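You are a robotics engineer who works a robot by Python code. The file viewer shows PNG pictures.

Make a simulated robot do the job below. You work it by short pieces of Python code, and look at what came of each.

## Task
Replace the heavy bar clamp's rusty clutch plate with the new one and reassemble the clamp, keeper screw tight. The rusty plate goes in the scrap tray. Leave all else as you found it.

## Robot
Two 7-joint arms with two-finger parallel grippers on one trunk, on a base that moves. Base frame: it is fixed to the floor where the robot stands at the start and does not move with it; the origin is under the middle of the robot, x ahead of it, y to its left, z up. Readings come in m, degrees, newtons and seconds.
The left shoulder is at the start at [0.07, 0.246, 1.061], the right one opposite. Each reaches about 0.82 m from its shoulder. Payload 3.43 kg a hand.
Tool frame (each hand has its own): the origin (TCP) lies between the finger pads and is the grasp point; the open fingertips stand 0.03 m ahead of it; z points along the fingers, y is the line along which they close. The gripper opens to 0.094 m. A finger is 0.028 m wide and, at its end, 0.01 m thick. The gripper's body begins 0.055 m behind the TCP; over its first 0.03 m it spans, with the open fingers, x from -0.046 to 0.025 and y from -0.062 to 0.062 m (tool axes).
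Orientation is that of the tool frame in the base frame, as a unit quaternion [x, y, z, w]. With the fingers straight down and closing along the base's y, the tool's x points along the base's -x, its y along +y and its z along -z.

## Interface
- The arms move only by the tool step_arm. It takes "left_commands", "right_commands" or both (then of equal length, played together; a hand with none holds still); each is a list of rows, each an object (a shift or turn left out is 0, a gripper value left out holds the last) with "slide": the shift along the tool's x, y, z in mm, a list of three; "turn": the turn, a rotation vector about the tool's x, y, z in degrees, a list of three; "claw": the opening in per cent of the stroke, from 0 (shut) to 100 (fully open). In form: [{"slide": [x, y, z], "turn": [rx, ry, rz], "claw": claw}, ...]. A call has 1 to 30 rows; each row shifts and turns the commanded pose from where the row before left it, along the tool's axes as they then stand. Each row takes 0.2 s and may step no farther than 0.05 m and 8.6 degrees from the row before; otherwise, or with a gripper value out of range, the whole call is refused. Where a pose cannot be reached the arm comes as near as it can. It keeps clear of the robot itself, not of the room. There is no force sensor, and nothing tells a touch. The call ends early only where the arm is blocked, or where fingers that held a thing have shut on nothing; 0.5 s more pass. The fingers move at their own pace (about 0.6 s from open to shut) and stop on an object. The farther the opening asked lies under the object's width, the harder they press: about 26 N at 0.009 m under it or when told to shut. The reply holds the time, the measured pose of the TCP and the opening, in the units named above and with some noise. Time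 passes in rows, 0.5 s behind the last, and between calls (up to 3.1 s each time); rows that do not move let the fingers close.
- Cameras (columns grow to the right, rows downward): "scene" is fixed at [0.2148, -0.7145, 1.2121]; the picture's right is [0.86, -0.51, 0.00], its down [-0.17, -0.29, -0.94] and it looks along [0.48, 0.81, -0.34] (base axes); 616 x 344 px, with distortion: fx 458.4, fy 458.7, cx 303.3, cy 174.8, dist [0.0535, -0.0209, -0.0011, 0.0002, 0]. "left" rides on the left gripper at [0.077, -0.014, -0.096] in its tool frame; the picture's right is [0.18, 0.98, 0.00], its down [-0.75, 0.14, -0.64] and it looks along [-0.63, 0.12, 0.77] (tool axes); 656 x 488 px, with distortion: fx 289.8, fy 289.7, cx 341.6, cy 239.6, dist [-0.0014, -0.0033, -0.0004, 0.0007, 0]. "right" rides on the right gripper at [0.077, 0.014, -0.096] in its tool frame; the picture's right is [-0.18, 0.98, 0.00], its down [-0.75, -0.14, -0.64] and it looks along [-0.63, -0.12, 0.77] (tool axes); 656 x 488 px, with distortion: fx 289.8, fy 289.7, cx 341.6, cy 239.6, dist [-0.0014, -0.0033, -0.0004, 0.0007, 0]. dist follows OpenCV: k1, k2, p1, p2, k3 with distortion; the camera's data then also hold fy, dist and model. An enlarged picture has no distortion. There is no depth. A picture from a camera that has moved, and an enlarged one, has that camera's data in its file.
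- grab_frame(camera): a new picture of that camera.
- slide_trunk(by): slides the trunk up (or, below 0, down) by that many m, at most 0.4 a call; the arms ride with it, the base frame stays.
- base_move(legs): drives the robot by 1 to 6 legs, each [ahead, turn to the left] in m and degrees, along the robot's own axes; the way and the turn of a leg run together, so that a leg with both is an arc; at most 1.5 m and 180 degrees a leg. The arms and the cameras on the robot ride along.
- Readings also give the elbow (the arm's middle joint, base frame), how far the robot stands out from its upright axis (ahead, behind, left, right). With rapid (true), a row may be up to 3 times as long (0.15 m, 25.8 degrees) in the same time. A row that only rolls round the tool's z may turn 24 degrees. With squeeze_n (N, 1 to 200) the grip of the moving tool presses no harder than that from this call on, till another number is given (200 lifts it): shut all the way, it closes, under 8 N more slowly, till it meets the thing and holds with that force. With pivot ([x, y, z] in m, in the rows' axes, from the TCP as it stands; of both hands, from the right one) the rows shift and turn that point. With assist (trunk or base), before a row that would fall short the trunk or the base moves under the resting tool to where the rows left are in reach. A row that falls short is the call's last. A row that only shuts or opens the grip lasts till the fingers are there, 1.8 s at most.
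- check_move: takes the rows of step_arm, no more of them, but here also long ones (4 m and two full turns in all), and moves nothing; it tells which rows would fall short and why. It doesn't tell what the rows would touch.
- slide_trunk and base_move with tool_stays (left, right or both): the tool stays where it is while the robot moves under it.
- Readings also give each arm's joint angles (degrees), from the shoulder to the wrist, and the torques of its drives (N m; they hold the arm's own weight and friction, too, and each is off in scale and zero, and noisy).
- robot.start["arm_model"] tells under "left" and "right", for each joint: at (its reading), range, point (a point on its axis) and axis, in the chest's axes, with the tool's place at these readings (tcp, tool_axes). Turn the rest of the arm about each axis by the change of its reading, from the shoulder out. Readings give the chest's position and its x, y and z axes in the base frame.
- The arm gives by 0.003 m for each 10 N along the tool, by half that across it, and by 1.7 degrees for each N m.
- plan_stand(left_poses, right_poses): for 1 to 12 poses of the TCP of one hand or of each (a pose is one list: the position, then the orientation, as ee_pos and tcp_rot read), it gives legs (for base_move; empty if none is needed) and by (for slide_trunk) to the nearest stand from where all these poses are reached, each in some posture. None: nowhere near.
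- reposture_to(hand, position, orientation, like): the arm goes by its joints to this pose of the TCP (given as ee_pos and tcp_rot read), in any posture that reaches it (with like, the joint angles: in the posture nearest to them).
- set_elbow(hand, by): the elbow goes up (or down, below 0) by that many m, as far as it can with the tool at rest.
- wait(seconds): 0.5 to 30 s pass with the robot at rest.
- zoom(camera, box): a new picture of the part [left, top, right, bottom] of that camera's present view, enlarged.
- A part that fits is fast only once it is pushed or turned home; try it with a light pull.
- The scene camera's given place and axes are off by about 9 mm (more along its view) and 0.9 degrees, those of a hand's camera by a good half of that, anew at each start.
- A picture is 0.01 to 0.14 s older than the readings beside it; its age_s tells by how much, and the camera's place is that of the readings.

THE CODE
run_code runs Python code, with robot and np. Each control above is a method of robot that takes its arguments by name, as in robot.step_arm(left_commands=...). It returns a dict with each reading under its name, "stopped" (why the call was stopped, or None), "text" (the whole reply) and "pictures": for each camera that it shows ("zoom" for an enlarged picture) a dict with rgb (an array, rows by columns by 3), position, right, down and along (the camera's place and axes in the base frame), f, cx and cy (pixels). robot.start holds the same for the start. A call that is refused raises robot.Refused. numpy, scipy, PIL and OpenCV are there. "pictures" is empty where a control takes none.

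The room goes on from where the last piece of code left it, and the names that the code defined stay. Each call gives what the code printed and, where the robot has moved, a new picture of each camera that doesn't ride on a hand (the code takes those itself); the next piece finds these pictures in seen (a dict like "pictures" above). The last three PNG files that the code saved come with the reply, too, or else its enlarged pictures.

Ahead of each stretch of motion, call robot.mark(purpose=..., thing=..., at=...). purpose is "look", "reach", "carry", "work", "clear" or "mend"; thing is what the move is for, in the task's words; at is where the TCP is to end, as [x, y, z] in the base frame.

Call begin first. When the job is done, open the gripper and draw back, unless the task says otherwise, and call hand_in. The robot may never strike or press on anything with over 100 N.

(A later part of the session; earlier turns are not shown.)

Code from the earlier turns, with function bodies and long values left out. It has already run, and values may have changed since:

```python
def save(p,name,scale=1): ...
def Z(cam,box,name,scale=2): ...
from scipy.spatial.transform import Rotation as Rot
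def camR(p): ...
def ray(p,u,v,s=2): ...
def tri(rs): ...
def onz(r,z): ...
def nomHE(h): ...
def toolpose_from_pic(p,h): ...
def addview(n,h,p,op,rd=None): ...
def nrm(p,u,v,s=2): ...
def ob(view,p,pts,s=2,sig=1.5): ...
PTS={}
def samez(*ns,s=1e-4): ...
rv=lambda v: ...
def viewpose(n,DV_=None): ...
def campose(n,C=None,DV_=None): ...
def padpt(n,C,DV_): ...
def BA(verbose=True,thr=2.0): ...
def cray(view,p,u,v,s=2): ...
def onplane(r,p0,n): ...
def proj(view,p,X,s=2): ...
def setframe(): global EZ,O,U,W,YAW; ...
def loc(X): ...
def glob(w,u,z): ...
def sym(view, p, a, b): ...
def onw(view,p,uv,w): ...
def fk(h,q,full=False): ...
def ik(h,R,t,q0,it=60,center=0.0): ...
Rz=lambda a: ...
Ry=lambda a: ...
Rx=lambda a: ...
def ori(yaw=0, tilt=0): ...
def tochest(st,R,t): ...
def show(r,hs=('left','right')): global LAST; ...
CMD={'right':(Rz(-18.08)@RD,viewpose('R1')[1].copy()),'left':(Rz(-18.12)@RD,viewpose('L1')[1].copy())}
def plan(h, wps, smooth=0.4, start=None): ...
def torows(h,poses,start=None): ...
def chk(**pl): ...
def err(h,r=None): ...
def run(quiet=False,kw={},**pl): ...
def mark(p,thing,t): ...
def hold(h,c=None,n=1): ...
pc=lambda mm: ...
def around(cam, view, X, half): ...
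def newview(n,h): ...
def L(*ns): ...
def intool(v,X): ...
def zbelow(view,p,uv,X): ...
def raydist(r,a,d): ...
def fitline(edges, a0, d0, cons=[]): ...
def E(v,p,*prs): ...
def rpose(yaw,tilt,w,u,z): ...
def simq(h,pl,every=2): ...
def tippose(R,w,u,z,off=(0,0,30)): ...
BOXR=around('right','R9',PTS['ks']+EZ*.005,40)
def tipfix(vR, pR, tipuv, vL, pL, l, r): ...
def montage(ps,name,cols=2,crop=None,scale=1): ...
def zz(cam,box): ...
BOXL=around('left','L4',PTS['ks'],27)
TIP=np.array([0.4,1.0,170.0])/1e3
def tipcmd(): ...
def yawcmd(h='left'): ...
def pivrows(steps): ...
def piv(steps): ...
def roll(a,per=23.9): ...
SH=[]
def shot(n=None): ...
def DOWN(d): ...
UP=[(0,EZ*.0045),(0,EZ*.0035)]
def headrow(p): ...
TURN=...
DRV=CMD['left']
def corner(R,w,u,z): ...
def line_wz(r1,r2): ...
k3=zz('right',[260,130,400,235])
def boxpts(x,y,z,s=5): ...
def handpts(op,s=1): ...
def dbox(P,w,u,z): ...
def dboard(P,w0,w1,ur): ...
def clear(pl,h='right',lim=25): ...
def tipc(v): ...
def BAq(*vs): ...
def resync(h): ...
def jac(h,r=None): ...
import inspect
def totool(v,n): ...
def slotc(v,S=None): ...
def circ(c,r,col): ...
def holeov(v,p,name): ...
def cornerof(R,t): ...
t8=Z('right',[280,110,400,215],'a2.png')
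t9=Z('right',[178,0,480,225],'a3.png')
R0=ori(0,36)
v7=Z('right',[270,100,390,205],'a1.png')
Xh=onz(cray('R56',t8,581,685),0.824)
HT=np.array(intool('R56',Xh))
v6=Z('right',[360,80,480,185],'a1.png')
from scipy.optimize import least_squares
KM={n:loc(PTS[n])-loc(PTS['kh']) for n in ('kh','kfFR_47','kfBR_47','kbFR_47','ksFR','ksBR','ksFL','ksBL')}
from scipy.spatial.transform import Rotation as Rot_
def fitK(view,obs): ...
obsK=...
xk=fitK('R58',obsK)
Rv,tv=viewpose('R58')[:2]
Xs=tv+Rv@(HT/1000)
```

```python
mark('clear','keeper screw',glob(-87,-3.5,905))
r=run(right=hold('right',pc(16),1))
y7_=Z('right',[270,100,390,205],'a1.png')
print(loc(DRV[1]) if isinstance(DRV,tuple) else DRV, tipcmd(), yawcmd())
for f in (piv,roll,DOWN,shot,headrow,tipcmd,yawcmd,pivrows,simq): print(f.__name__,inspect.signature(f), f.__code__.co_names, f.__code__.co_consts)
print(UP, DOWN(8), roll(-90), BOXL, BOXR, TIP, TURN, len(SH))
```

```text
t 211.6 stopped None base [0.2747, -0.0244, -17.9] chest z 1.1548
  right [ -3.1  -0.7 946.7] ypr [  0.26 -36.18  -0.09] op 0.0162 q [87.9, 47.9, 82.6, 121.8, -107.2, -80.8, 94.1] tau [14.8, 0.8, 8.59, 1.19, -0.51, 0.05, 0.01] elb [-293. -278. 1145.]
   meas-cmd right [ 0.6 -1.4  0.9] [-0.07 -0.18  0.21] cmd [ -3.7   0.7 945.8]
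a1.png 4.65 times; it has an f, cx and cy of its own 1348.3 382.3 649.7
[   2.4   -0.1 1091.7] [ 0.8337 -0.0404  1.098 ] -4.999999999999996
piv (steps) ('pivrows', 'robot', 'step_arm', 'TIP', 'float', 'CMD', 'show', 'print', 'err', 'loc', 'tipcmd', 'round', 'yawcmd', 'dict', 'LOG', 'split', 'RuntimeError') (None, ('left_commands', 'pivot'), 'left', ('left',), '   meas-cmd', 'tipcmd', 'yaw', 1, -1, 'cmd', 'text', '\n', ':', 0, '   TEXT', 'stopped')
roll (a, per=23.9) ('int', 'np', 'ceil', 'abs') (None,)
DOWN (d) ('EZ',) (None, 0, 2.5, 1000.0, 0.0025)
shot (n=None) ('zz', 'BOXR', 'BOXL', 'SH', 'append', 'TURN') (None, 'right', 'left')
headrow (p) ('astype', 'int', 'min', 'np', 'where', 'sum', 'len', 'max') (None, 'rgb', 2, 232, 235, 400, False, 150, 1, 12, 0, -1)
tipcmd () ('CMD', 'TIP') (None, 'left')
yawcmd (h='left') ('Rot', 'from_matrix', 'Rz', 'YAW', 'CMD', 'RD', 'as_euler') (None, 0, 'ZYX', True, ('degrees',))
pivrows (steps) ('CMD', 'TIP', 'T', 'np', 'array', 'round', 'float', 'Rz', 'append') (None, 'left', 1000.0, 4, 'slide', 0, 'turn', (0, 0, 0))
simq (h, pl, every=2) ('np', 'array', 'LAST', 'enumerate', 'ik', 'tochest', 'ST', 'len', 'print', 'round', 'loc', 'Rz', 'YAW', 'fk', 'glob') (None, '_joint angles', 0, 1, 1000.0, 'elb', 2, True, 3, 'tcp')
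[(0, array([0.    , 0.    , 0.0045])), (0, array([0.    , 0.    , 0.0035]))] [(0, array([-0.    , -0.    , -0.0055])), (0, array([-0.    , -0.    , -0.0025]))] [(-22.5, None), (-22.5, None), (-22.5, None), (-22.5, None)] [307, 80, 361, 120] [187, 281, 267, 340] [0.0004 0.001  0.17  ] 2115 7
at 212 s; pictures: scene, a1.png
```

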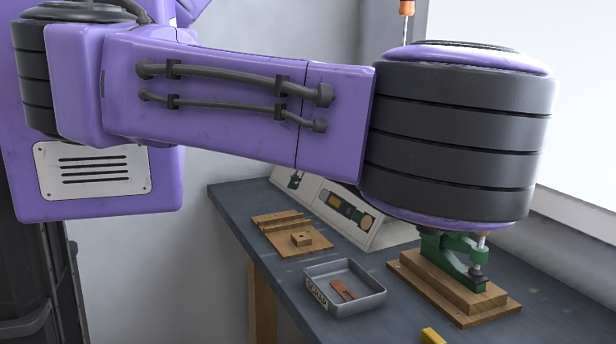

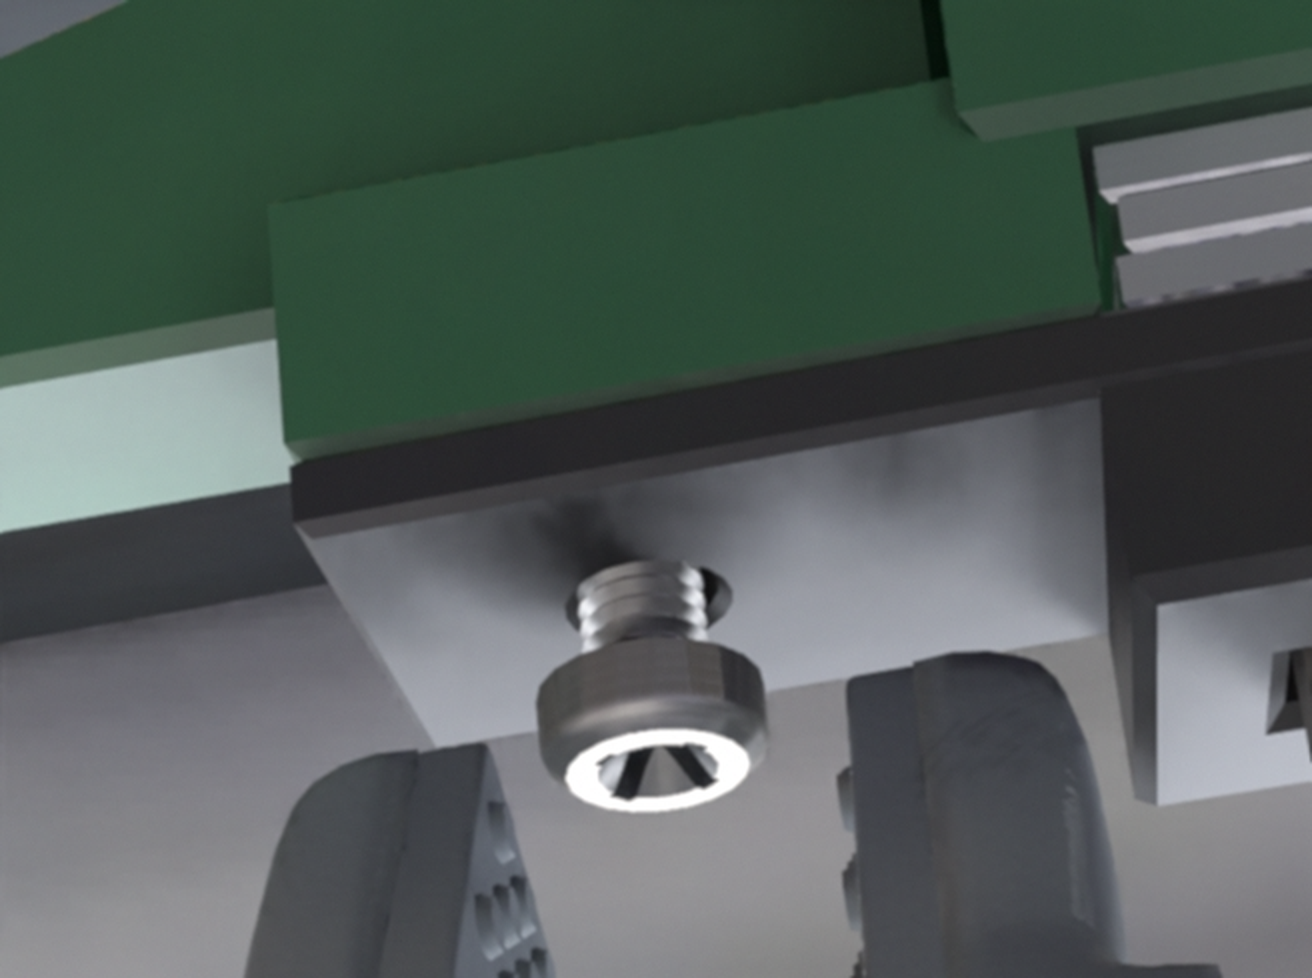

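```python
newview('R60','right')
y8_=Z('right',[322,168,360,197],'a1.png')
ROB=ori(58,30)
wr=[(*corner(R0,-4,0.7,926),40),(*corner(ori(2,36),-55,2,935),130),(ori(30,33),glob(-88,0,935),150),(ROB,glob(-87,-3.5,904.5),100)]
plr=plan('right',wr); clear(plr)
wl=[(ori(15),glob(0,130,1250),130),(ori(30),glob(-25,12,1215),160),(ori(34),glob(-5,0,1130),130),(DRV[0],DRV[1]+EZ*0.001,60)]
pll=plan('left',wl)
print(len(plr),len(pll))
for i,(R,t,c) in enumerate(pll):
    j=min(i,len(plr)-1)
    print(i,loc(t+R@TIP).round(0), loc(plr[j][1]).round(0))
```

```text
pic-cmd R60 [ 1.2 -0.8  1.5] [ 0.13 -0.14  0.26]
a1.png 14.90 times; it has an f, cx and cy of its own 4318.0 336.9 1095.8
clearance {('bar', 'tips'): (10.0, 2), ('handle', 'tips'): (18.7, 0), ('jaw', 'tips'): (19.1, 0), ('bar', 'fing'): (5.3, 1), ('handle', 'fing'): (13.7, 0), ('bar', 'body'): (17.5, 0), ('handle', 'body'): (8.0, 0), ('bar', 'box'): (12.9, 0)}
13 19
0 [  67.  251. 1097.] [ -5.   1. 948.]
1 [  58.  235. 1095.] [ -7.   1. 953.]
2 [  46.  214. 1092.] [-18.   1. 959.]
3 [  34.  192. 1089.] [-39.   1. 964.]
4 [  22.  171. 1086.] [-58.   2. 964.]
5 [  10.  150. 1083.] [-70.   1. 958.]
6 [  -0.  126. 1078.] [-77.   1. 948.]
7 [  -7.   99. 1071.] [-84.   0. 939.]
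8 [ -14.   71. 1062.] [-87.  -1. 930.]
9 [ -20.   42. 1054.] [-88.  -2. 922.]
10 [ -23.   20. 1042.] [-87.  -2. 913.]
11 [ -20.   10. 1022.] [-87.  -3. 907.]
12 [-15.   6. 999.] [-87.  -4. 904.]
13 [-10.   3. 976.] [-87.  -4. 904.]
14 [ -6.   1. 957.] [-87.  -4. 904.]
15 [ -3.   1. 945.] [-87.  -4. 904.]
16 [ -1.   0. 934.] [-87.  -4. 904.]
17 [  1.   0. 926.] [-87.  -4. 904.]
18 [  2.   0. 923.] [-87.  -4. 904.]
at 212 s; pictures: a1.png
```

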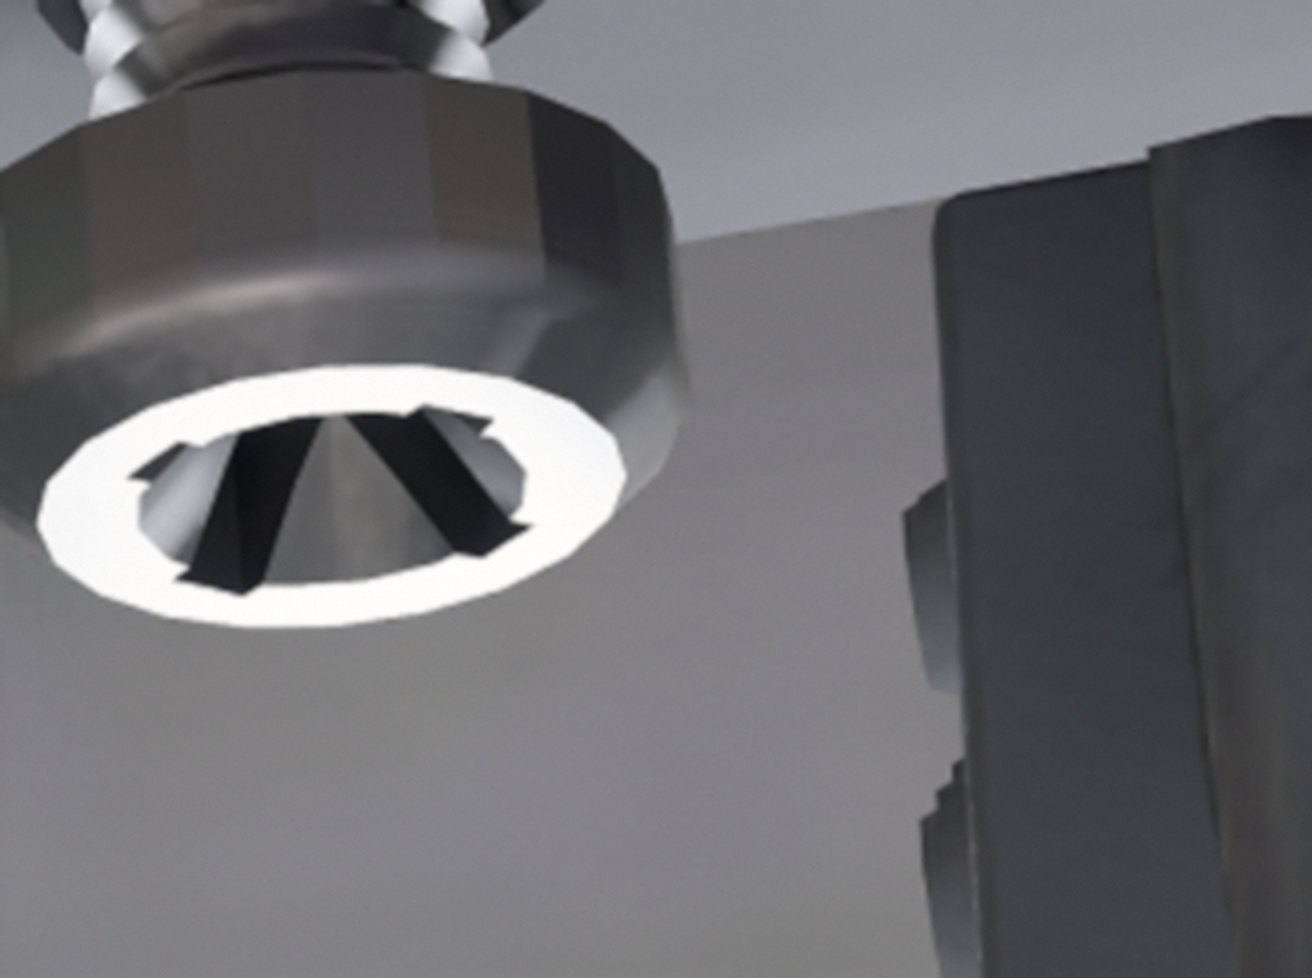

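```python
P=[loc(onz(cray('R60',y8_,*uv),0.9178)) for uv in [(156,459),(458,413),(507,542),(209,587),(332,496)]]
print(np.round(P,2))
for a,b in ((0,2),(1,3)):
    d=P[b]-P[a]; print(np.degrees(np.arctan2(d[1],d[0]))%90)
wl=[(ori(15),glob(0,130,1255),130),(ori(30),glob(-22,10,1230),160),(ori(34),glob(-5,0,1130),130),(DRV[0],DRV[1]+EZ*0.001,60)]
pll=plan('left',wl)
wr=[(*corner(R0,-4,0.2,926),40),(*corner(ori(2,36),-55,0,935),130),(ori(30,33),glob(-88,0,935),150),(ROB,glob(-87,-3.5,904.5),100)]
plr=plan('right',wr); clear(plr)
chk(right=plr,left=pll); simq('left',pll,4)
montage([s[1] if isinstance(s[1],dict) else s[0] for s in SH][:6],'a2.png',cols=3)
print([ [x for x in s if not isinstance(x,dict)] for s in SH])
```

```text
[[  1.6  -3.1 917.8]
 [  1.9   1.4 917.8]
 [  6.5   1.4 917.8]
 [  6.2  -3.2 917.8]
 [  3.9  -0.9 917.8]]
42.56335175318987
43.069412558833015
clearance {('bar', 'tips'): (10.4, 0), ('handle', 'tips'): (18.3, 2), ('jaw', 'tips'): (19.1, 0), ('bar', 'fing'): (5.4, 0), ('handle', 'fing'): (13.4, 1), ('bar', 'body'): (17.5, 0), ('handle', 'body'): (8.0, 0), ('bar', 'box'): (12.9, 0)}
19 rows: every row is in reach
0 [ 137.   22.   65.   66.   -1. -132.   95.] 0.0 elb [-153.  482. 1356.] tcp [  67.  249. 1267.]
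4 [ 140.   13.   63.   68.    2. -123.  111.] 0.0 elb [-166.  436. 1373.] tcp [  21.  167. 1259.]
8 [ 139.   -6.   61.   55.    8. -120.  127.] 0.0 elb [-180.  345. 1365.] tcp [ -13.   61. 1241.]
12 [ 132.  -15.   57.   48.    4. -111.  132.] 0.0 elb [-176.  295. 1331.] tcp [ -12.    4. 1173.]
16 [127. -16.  54.  53.  -3. -99. 130.] 0.0 elb [-163.  293. 1312.] tcp [   0.   -0. 1104.]
18 [127. -16.  53.  53.  -4. -98. 129.] 0.0 elb [-160.  292. 1308.] tcp [   2.   -0. 1093.]
[[495], [765], [1035], [1305], [1575], [1845], [2115]]
at 212 s; pictures: scene, a2.png
```

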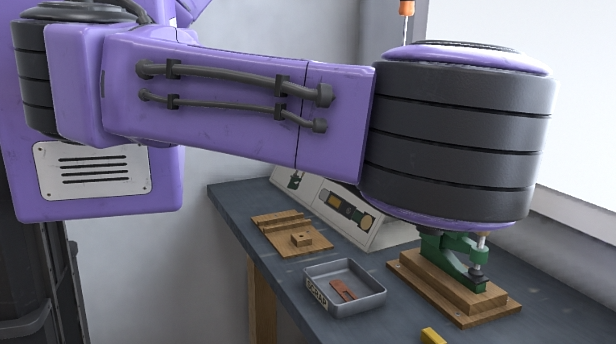

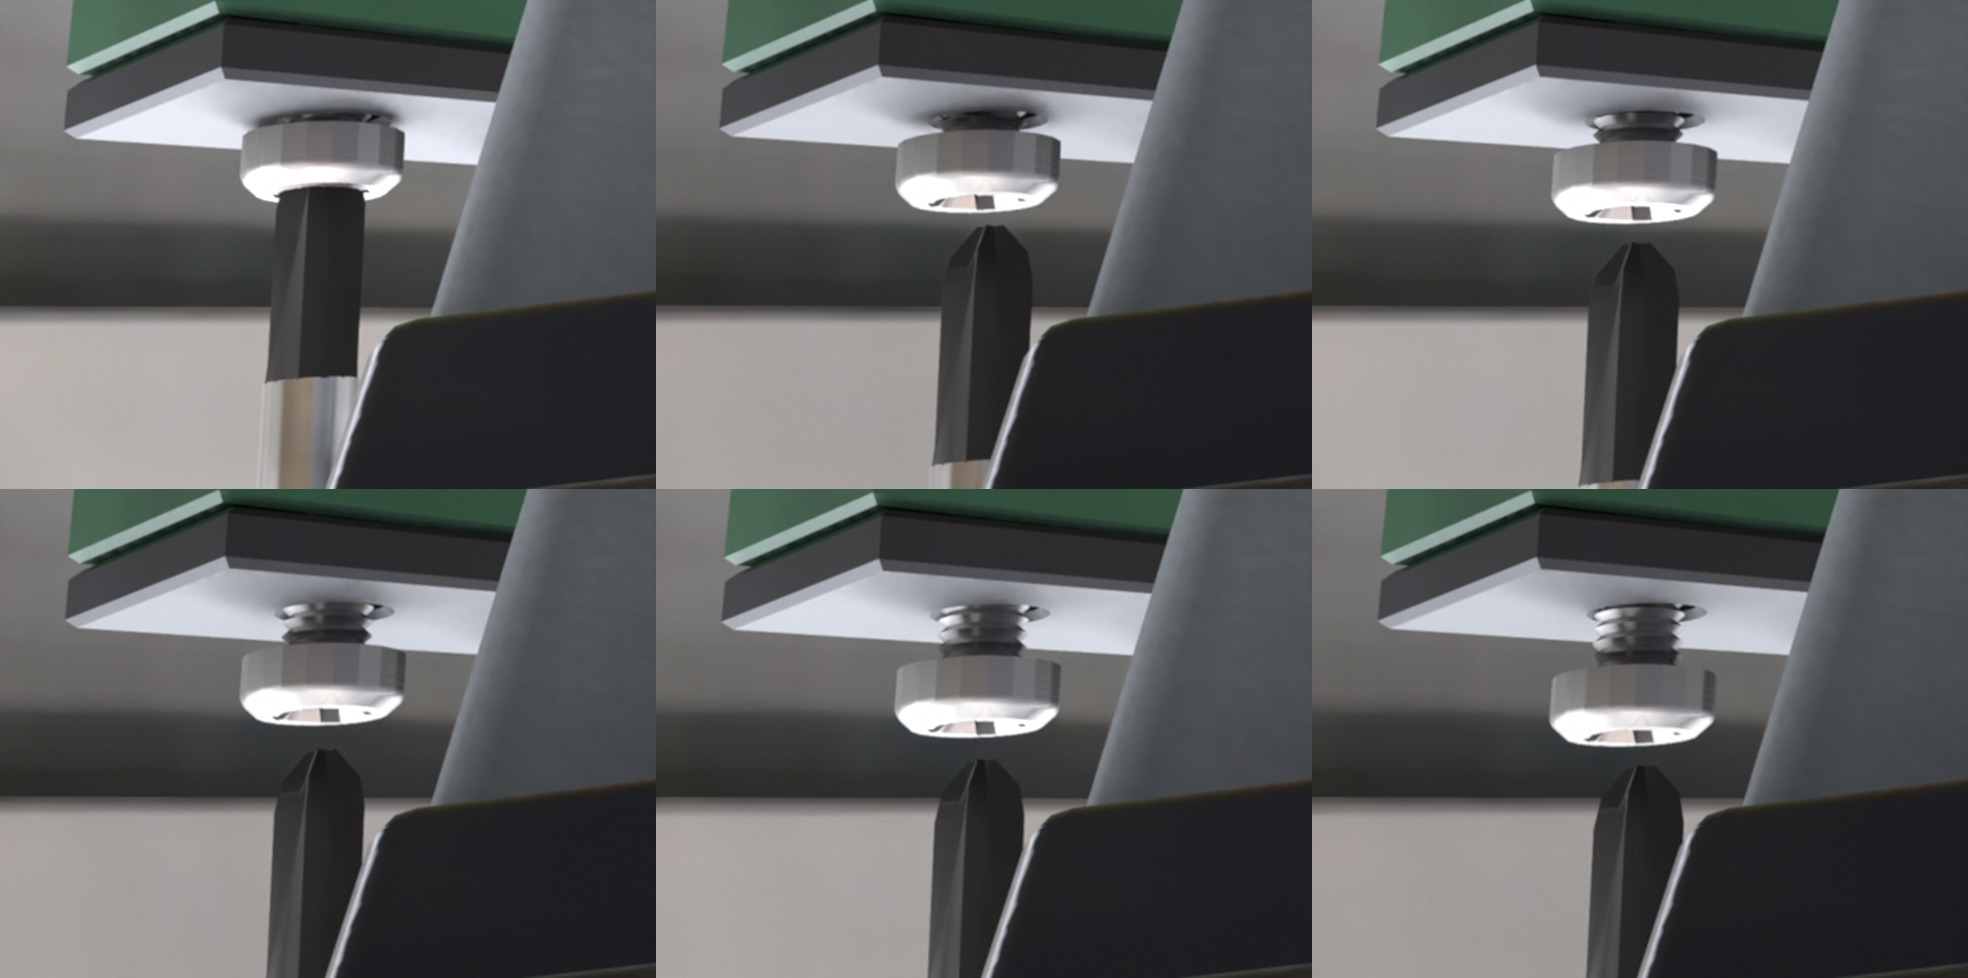

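```python
RL=Rz(-2)@DRV[0]
tipT=DRV[1]+DRV[0]@TIP
print(loc(tipT), Rot.from_matrix(RL@DRV[0].T).as_rotvec(degrees=True))
tL=tipT-RL@TIP
wl=[(ori(15),glob(0,130,1255),130),(ori(30),glob(-22,10,1230),160),(ori(34),glob(-5,0,1130),130),(RL,tL,60)]
pll=plan('left',wl)
mark('reach','keeper screw',tL)
r=run(right=plr,left=pll)
newview('R61','right'); newview('L7','left')
A1=Z('right',BOXR,'a1.png')
A2=Z('left',BOXL,'a2.png')
A3=Z('scene',[430,198,490,232],'a3.png')
```

```text
[  1.5   0.5 921.7] [ 0.  0. -2.]
t 215.8 stopped None base [0.2747, -0.0244, -17.9] chest z 1.1608
  right [-85.9  -4.7 906.9] ypr [ 58.12 -30.06  -0.19] op 0.0162 q [84.4, 64.1, 79.6, 125.3, -81.0, -57.3, 5.6] tau [12.58, 0.36, 8.36, 1.73, 0.12, 0.45, 0.0] elb [-365. -319. 1140.]
  left [   4.2   -0.5 1090.8] ypr [33.92 -0.14  0.08] op 0.03 q [126.9, -15.2, 52.8, 54.5, -3.9, -97.0, 127.2] tau [16.88, 6.45, 3.93, -6.42, -0.08, 0.05, -0.01] elb [-158.  293. 1311.]
   meas-cmd right [ 1.1 -1.2  2.4] [-0.03 -0.17  0.03] cmd [-87.   -3.5 904.5]
   meas-cmd left [ 1.8 -0.4 -0.9] [ 0.15 -0.07 -0.08] cmd [   2.4   -0.1 1091.7]
   pic-cmd R61 [-0.2 -0.4  2.2] [-0.09 -0.15  0.04]
   pic-cmd L7 [ 0.3 -1.1  0.5] [ 0.01  0.01 -0.12]
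a1.png 8.16 times; it has an f, cx and cy of its own 2365.4 1265.4 -335.6
a2.png 12.14 times; it has an f, cx and cy of its own 3517.9 421.2 1939.8
a3.png 10.22 times; it has an f, cx and cy of its own 4685.4 -1283.0 -235.8
at 216 s; pictures: scene, a1.png, a2.png, a3.png
```

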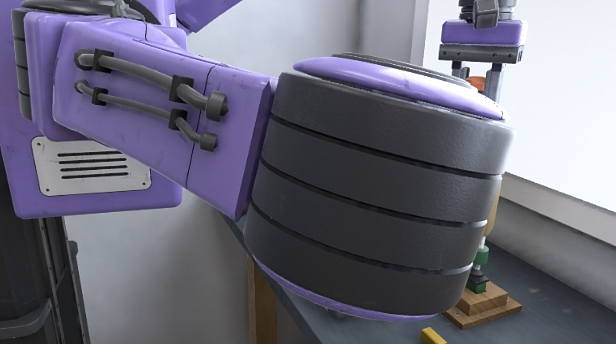

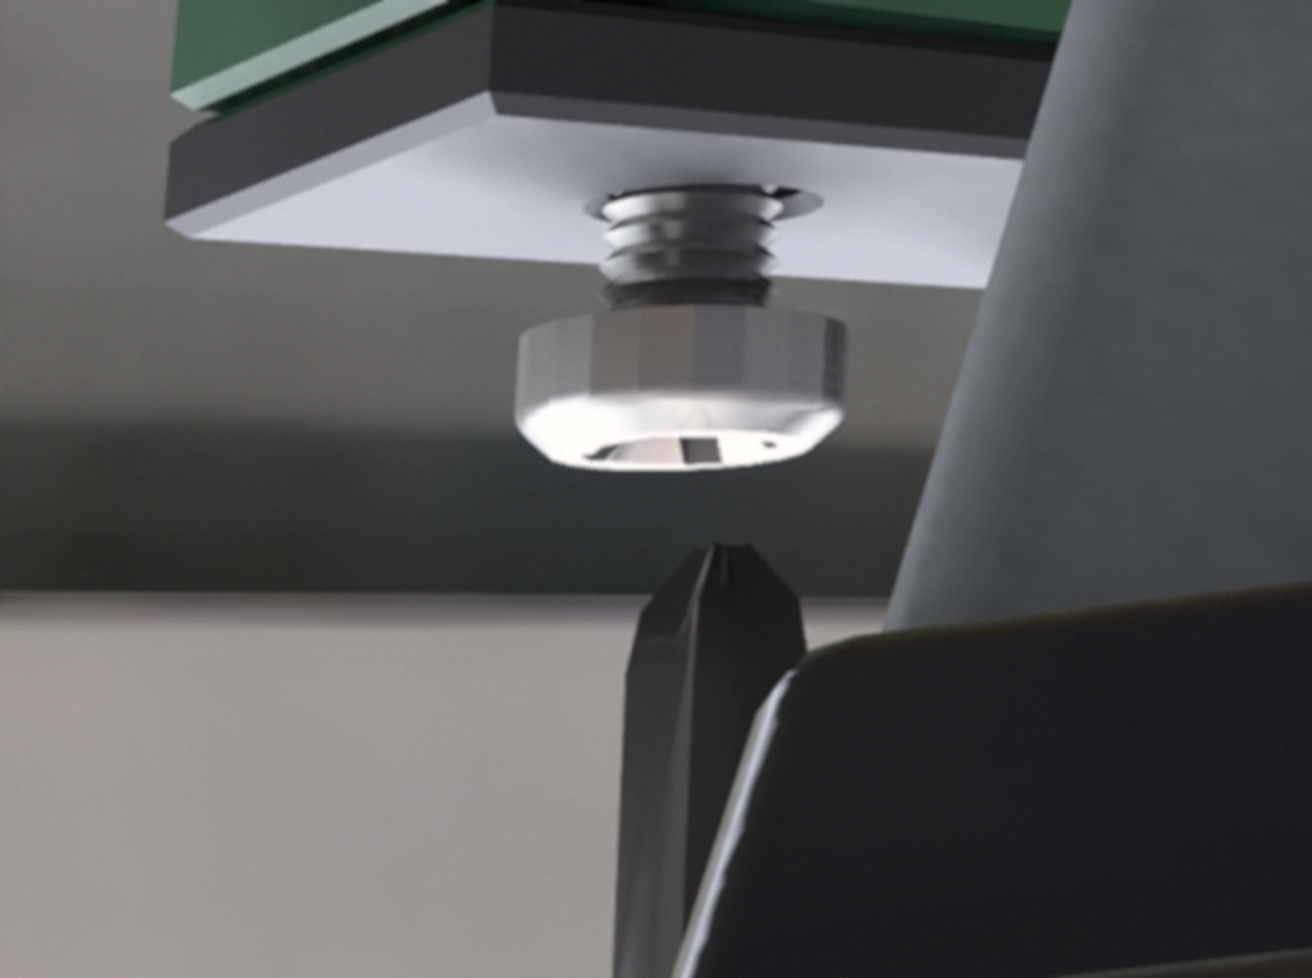

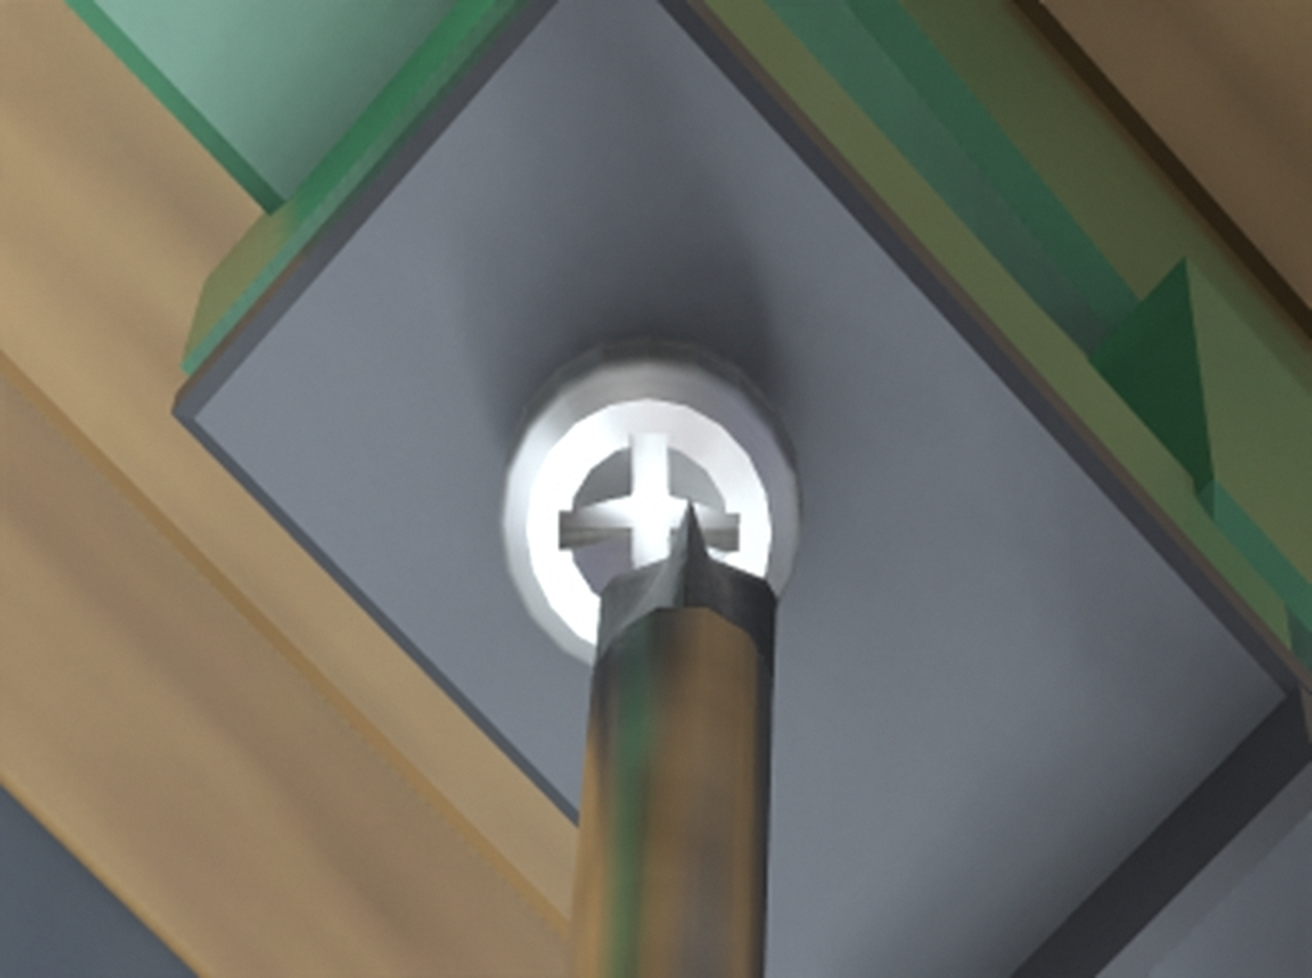

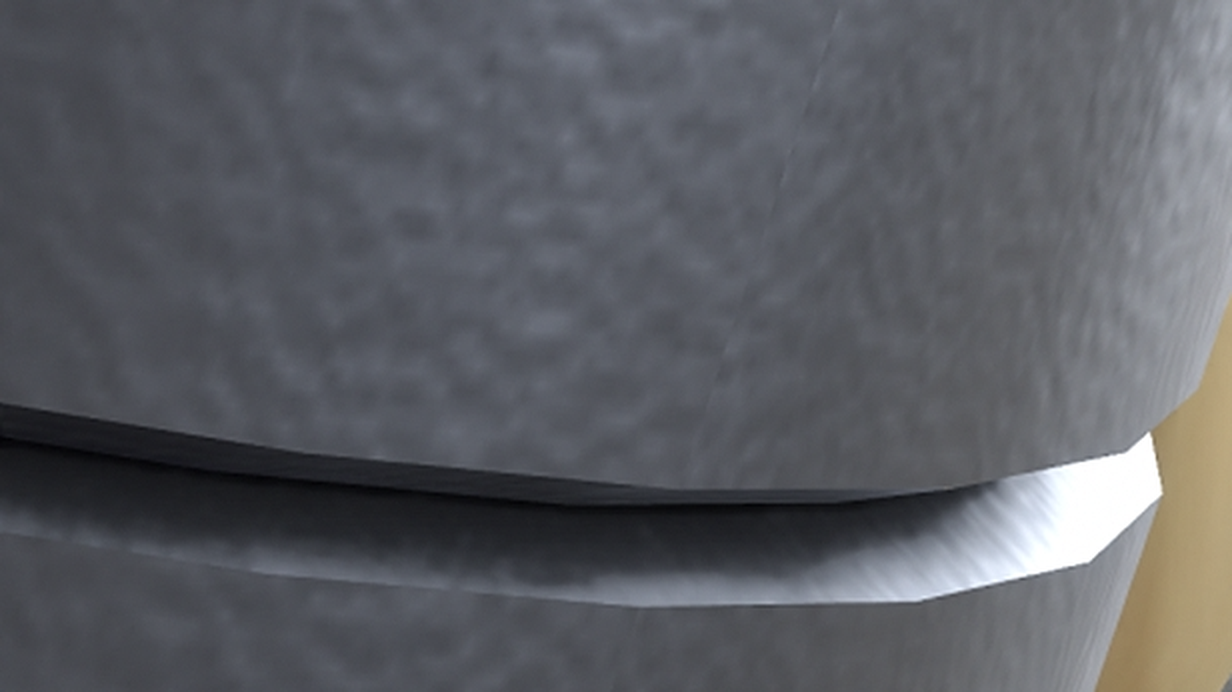

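```python
Rv,tv=viewpose('L7')[:2]; Xt=tv+Rv@TIP
print('tip',loc(Xt), proj('L7',A2,Xt), proj('R61',A1,Xt))
Xr=onz(cray('L7',A2,650,531),Xt[2]-0.003); print('recess',loc(Xr), 'delta',loc(Xr)-loc(Xt), proj('R61',A1,Xr)-proj('R61',A1,Xt), (680-726,450-545))
print(headrow(A1), [headrow(s[1]) for s in SH])
montage([SH[-1][2],SH[-2][2],A2,SH[-1][1],SH[-2][1],A1],'a1.png',cols=3)
```

```text
tip [  2.6  -0.2 921.5] [[687.9063 565.3138]] [[683.2678 531.0522]]
recess [  3.3  -1.4 918.5] delta [ 0.7 -1.2 -3. ] [[-39.7972 -84.3785]] (-46, -95)
233 [np.int64(199), np.int64(211), np.int64(222), np.int64(234), np.int64(247), np.int64(255), np.int64(254)]
at 216 s; pictures: a1.png
```

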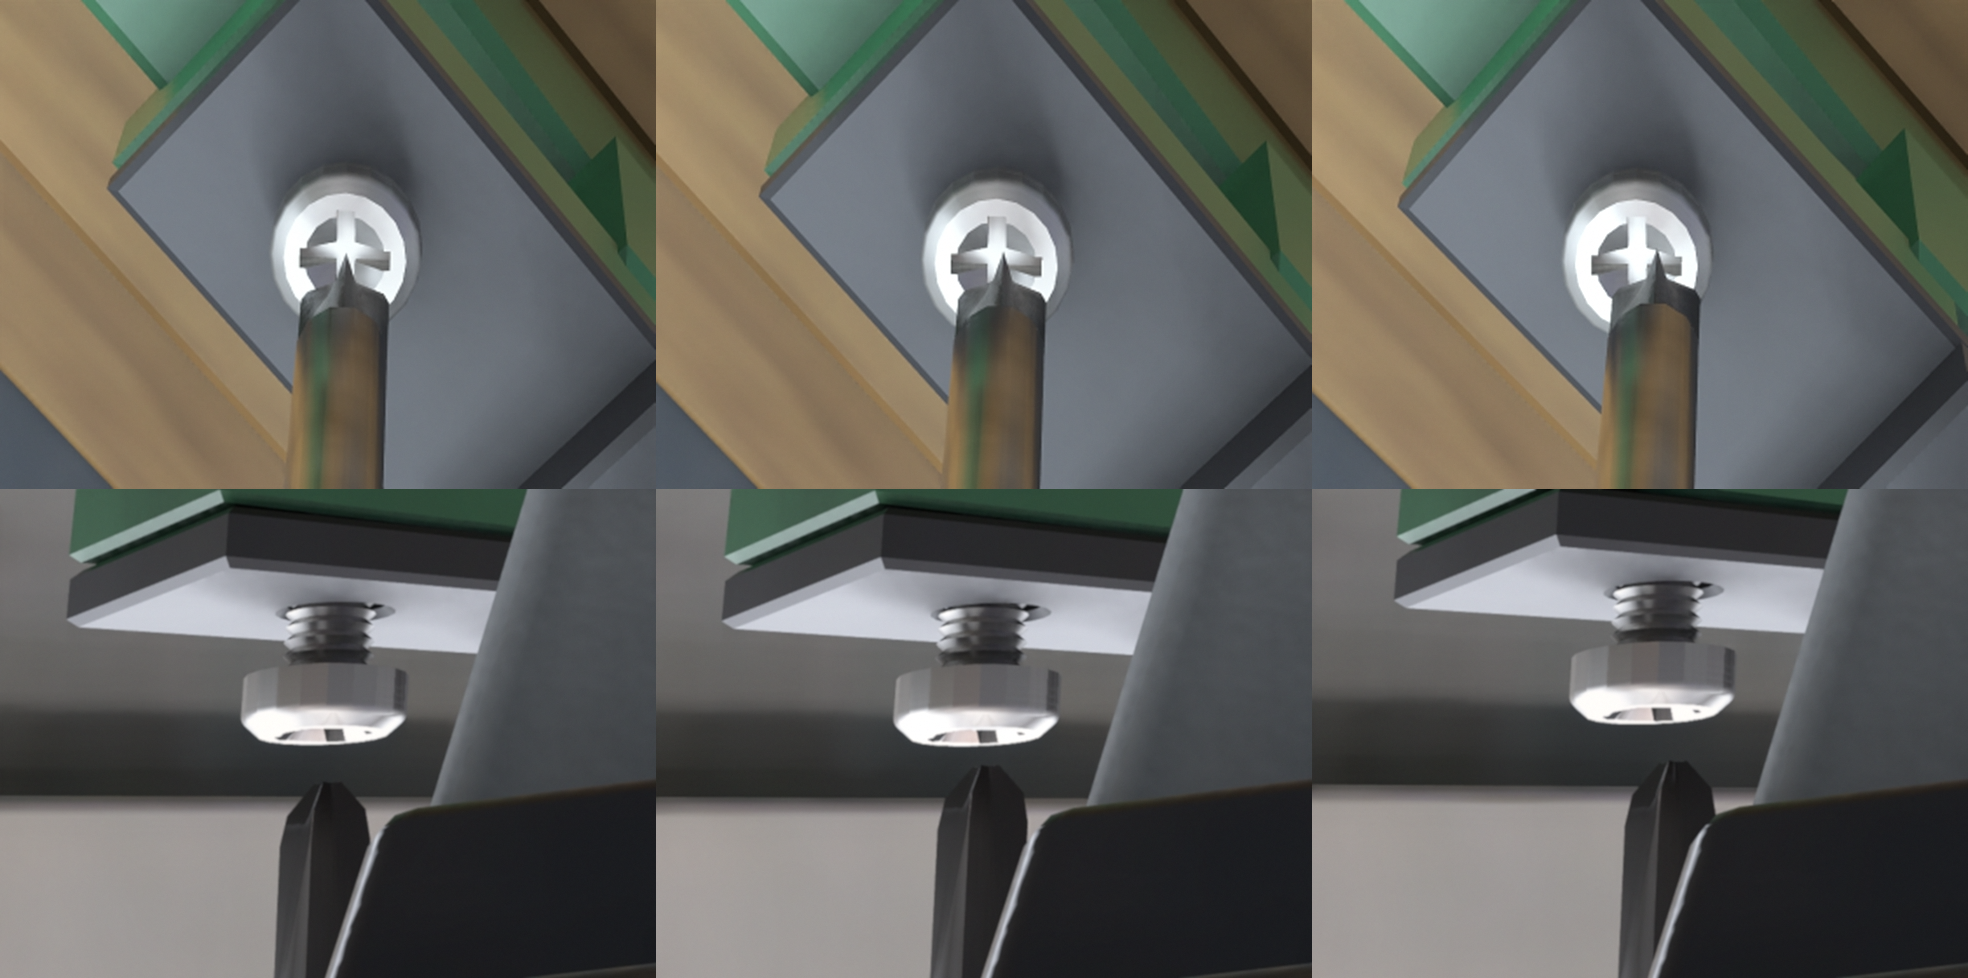

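```python
dxy=(0.65*W-1.05*U)/1000
mark('work','keeper screw',CMD['left'][1]-EZ*0.0128+dxy)
piv([(0,dxy-EZ*0.0015),(0,-EZ*0.0025),(0,-EZ*0.0025),(0,-EZ*0.0015)])
TS=[]
def shot2():
    a=zz('right',BOXR); b=zz('left',BOXL); TS.append((a,b)); print('headrow',headrow(a)); return a,b
a,b=shot2(); montage([a,b],'a1.png')
```

```text
t 216.8 stopped None base [0.2747, -0.0244, -17.9] chest z 1.1608
  left [   4.3   -1.3 1085.2] ypr [33.92 -0.03  0.11] op 0.03 q [126.2, -15.4, 52.3, 54.3, -4.2, -96.3, 126.8] tau [15.79, 6.9, 3.49, -5.89, -0.18, -0.01, -0.02] elb [-159.  293. 1305.]
   meas-cmd [ 1.3 -0.1  1.5] [ 0.11  0.04 -0.08] tipcmd [  2.2  -0.5 913.7] yaw 34.0
headrow 228
at 217 s; pictures: scene, a1.png
```

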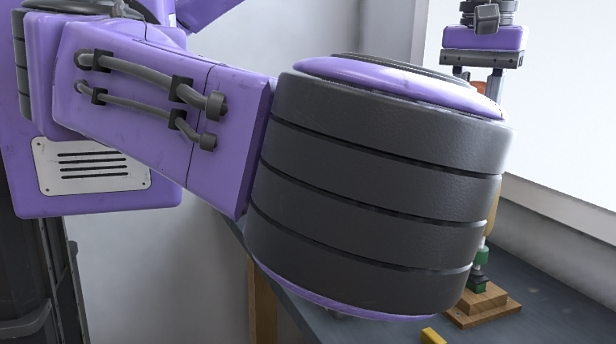

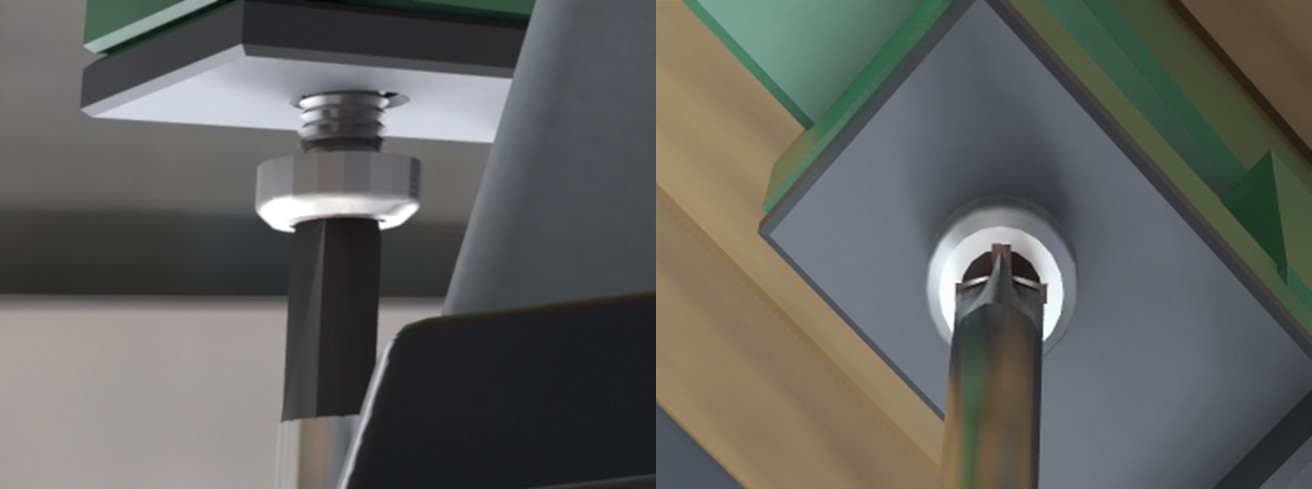

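```python
piv([(0,-EZ*0.0004)]+roll(-270))
a,b=shot2(); montage([a,b],'a1.png')
```

```text
t 220.0 stopped None base [0.2747, -0.0244, -17.9] chest z 1.1627
  left [   4.6    1.9 1084.8] ypr [124.26   0.28   0.24] op 0.03 q [93.1, -8.8, 107.8, 55.6, -47.6, -133.9, -110.4] tau [16.98, 1.75, 6.09, 1.29, -0.24, -0.23, -0.03] elb [-106.  309. 1189.]
   meas-cmd [1.8 1.5 1.5] [-0.36  0.04  0.26] tipcmd [  2.2  -0.5 913.3] yaw 124.0
headrow 216
at 220 s; pictures: scene, a1.png
```

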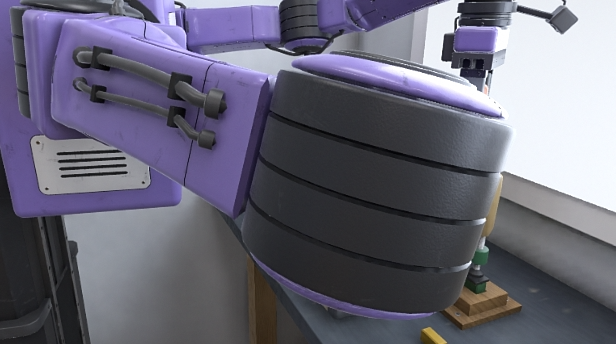

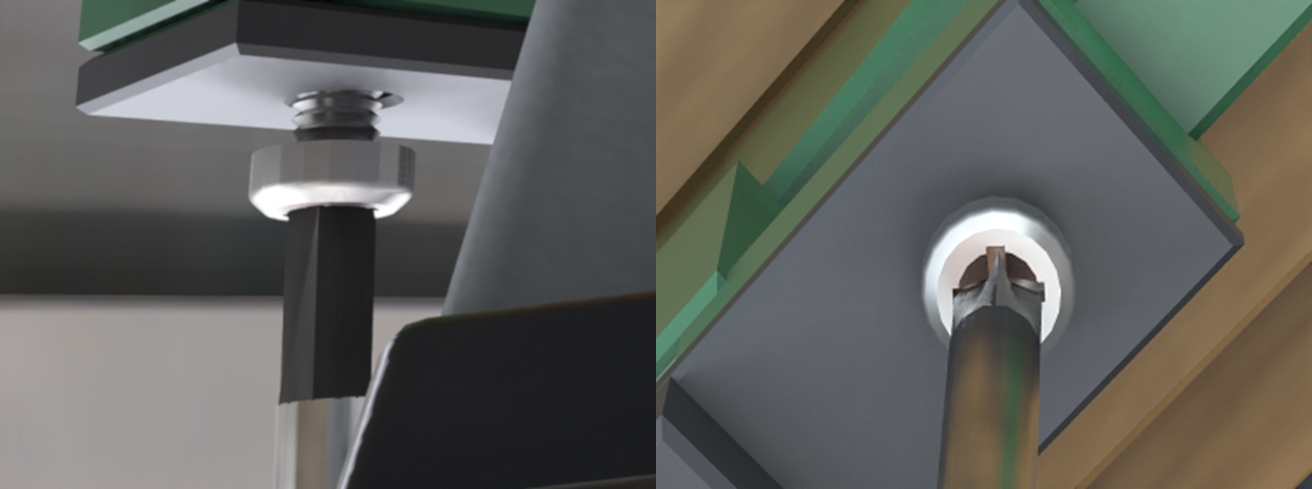

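```python
TT=270
piv(UP+roll(270))
a,b=shot2(); montage([a,b],'a1.png')
```

```text
t 223.4 stopped None base [0.2747, -0.0244, -17.9] chest z 1.1624
  left [   2.6    0.2 1091.7] ypr [33.81 -0.14 -0.39] op 0.03 q [127.3, -15.5, 52.0, 54.7, -3.5, -96.1, 126.5] tau [17.72, 7.39, 3.67, -6.56, 0.08, 0.04, 0.04] elb [-161.  293. 1311.]
   meas-cmd [-0.5  1.3  0.4] [-0.24 -0.33 -0.19] tipcmd [  2.2  -0.5 921.3] yaw 34.0
headrow 222
at 223 s; pictures: scene, a1.png
```

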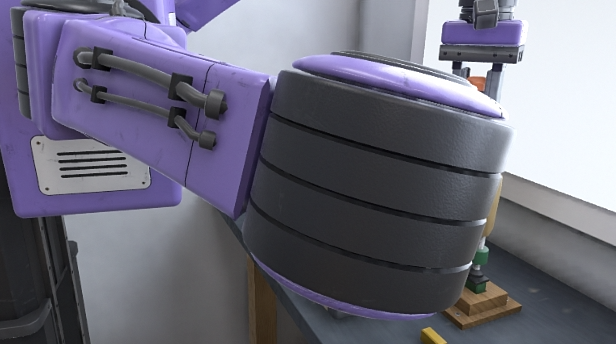

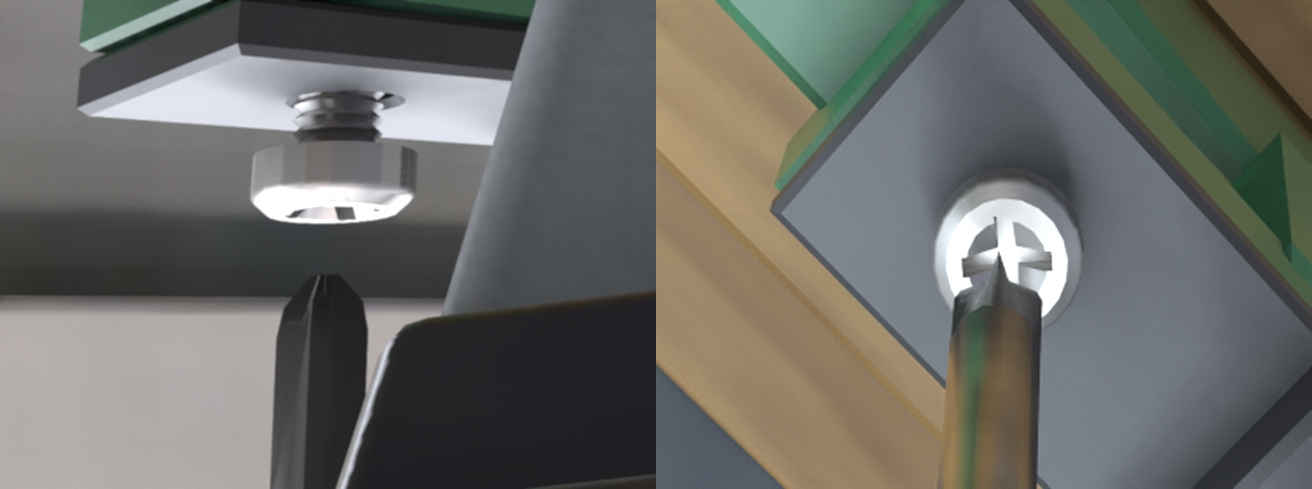

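```python
prev=222
for k in range(4):
    dn=DOWN(8.75)
    if k==0: dn[0]=(0,dn[0][1]+(-0.3*W+0.4*U)/1000)
    piv(dn+roll(-270)+UP+roll(270)); TT+=270
    a,b=shot2(); h=headrow(a)
    if not 8<=prev-h<=15: print('unexpected',prev,h); break
    prev=h
montage([p for s in TS[-4:] for p in s],'a1.png',cols=4); print(TT)
```

```text
t 229.6 stopped None base [0.2747, -0.0244, -17.9] chest z 1.1608
  left [   4.1   -0.2 1089.7] ypr [33.81  0.    0.  ] op 0.03 q [127.3, -16.0, 50.9, 53.9, -2.1, -96.2, 125.8] tau [17.79, 7.66, 3.71, -6.76, 0.07, 0.05, 0.04] elb [-162.  292. 1309.]
   meas-cmd [ 1.3  0.6 -0.9] [ 0.    0.   -0.19] tipcmd [  1.9  -0.1 920.6] yaw 34.0
headrow 212
t 235.8 stopped None base [0.2747, -0.0244, -17.9] chest z 1.1612
  left [   3.9   -0.1 1089.7] ypr [33.81 -0.22 -0.05] op 0.03 q [127.2, -15.8, 51.3, 54.3, -2.7, -96.1, 126.1] tau [16.65, 6.54, 4.18, -7.21, -0.08, -0.11, 0.05] elb [-162.  290. 1312.]
   meas-cmd [ 1.1  0.7 -0.1] [ 0.08 -0.22 -0.19] tipcmd [  1.9  -0.1 919.8] yaw 34.0
headrow 201
t 242.1 stopped None base [0.2747, -0.0244, -17.9] chest z 1.1608
  left [   3.5    0.1 1088.6] ypr [33.7   0.14 -0.08] op 0.03 q [127.5, -16.0, 50.8, 54.3, -2.1, -96.0, 125.7] tau [17.6, 6.52, 3.48, -7.25, 0.07, 0.02, 0.05] elb [-163.  289. 1313.]
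   meas-cmd [ 0.7  0.8 -0.5] [-0.15  0.07 -0.3 ] tipcmd [  1.9  -0.1 919.1] yaw 34.0
headrow 192
t 248.4 stopped None base [0.2747, -0.0244, -17.9] chest z 1.1608
  left [   2.9   -1.8 1088.1] ypr [33.92 -0.14  0.08] op 0.03 q [128.0, -16.7, 49.4, 54.2, -0.7, -95.3, 125.1] tau [17.67, 6.86, 3.37, -7.21, 0.09, 0.05, 0.06] elb [-166.  290. 1312.]
   meas-cmd [ 0.1 -1.1 -0.2] [ 0.15 -0.07 -0.08] tipcmd [  1.9  -0.1 918.3] yaw 34.0
headrow 183
1350
at 248 s; pictures: scene
```

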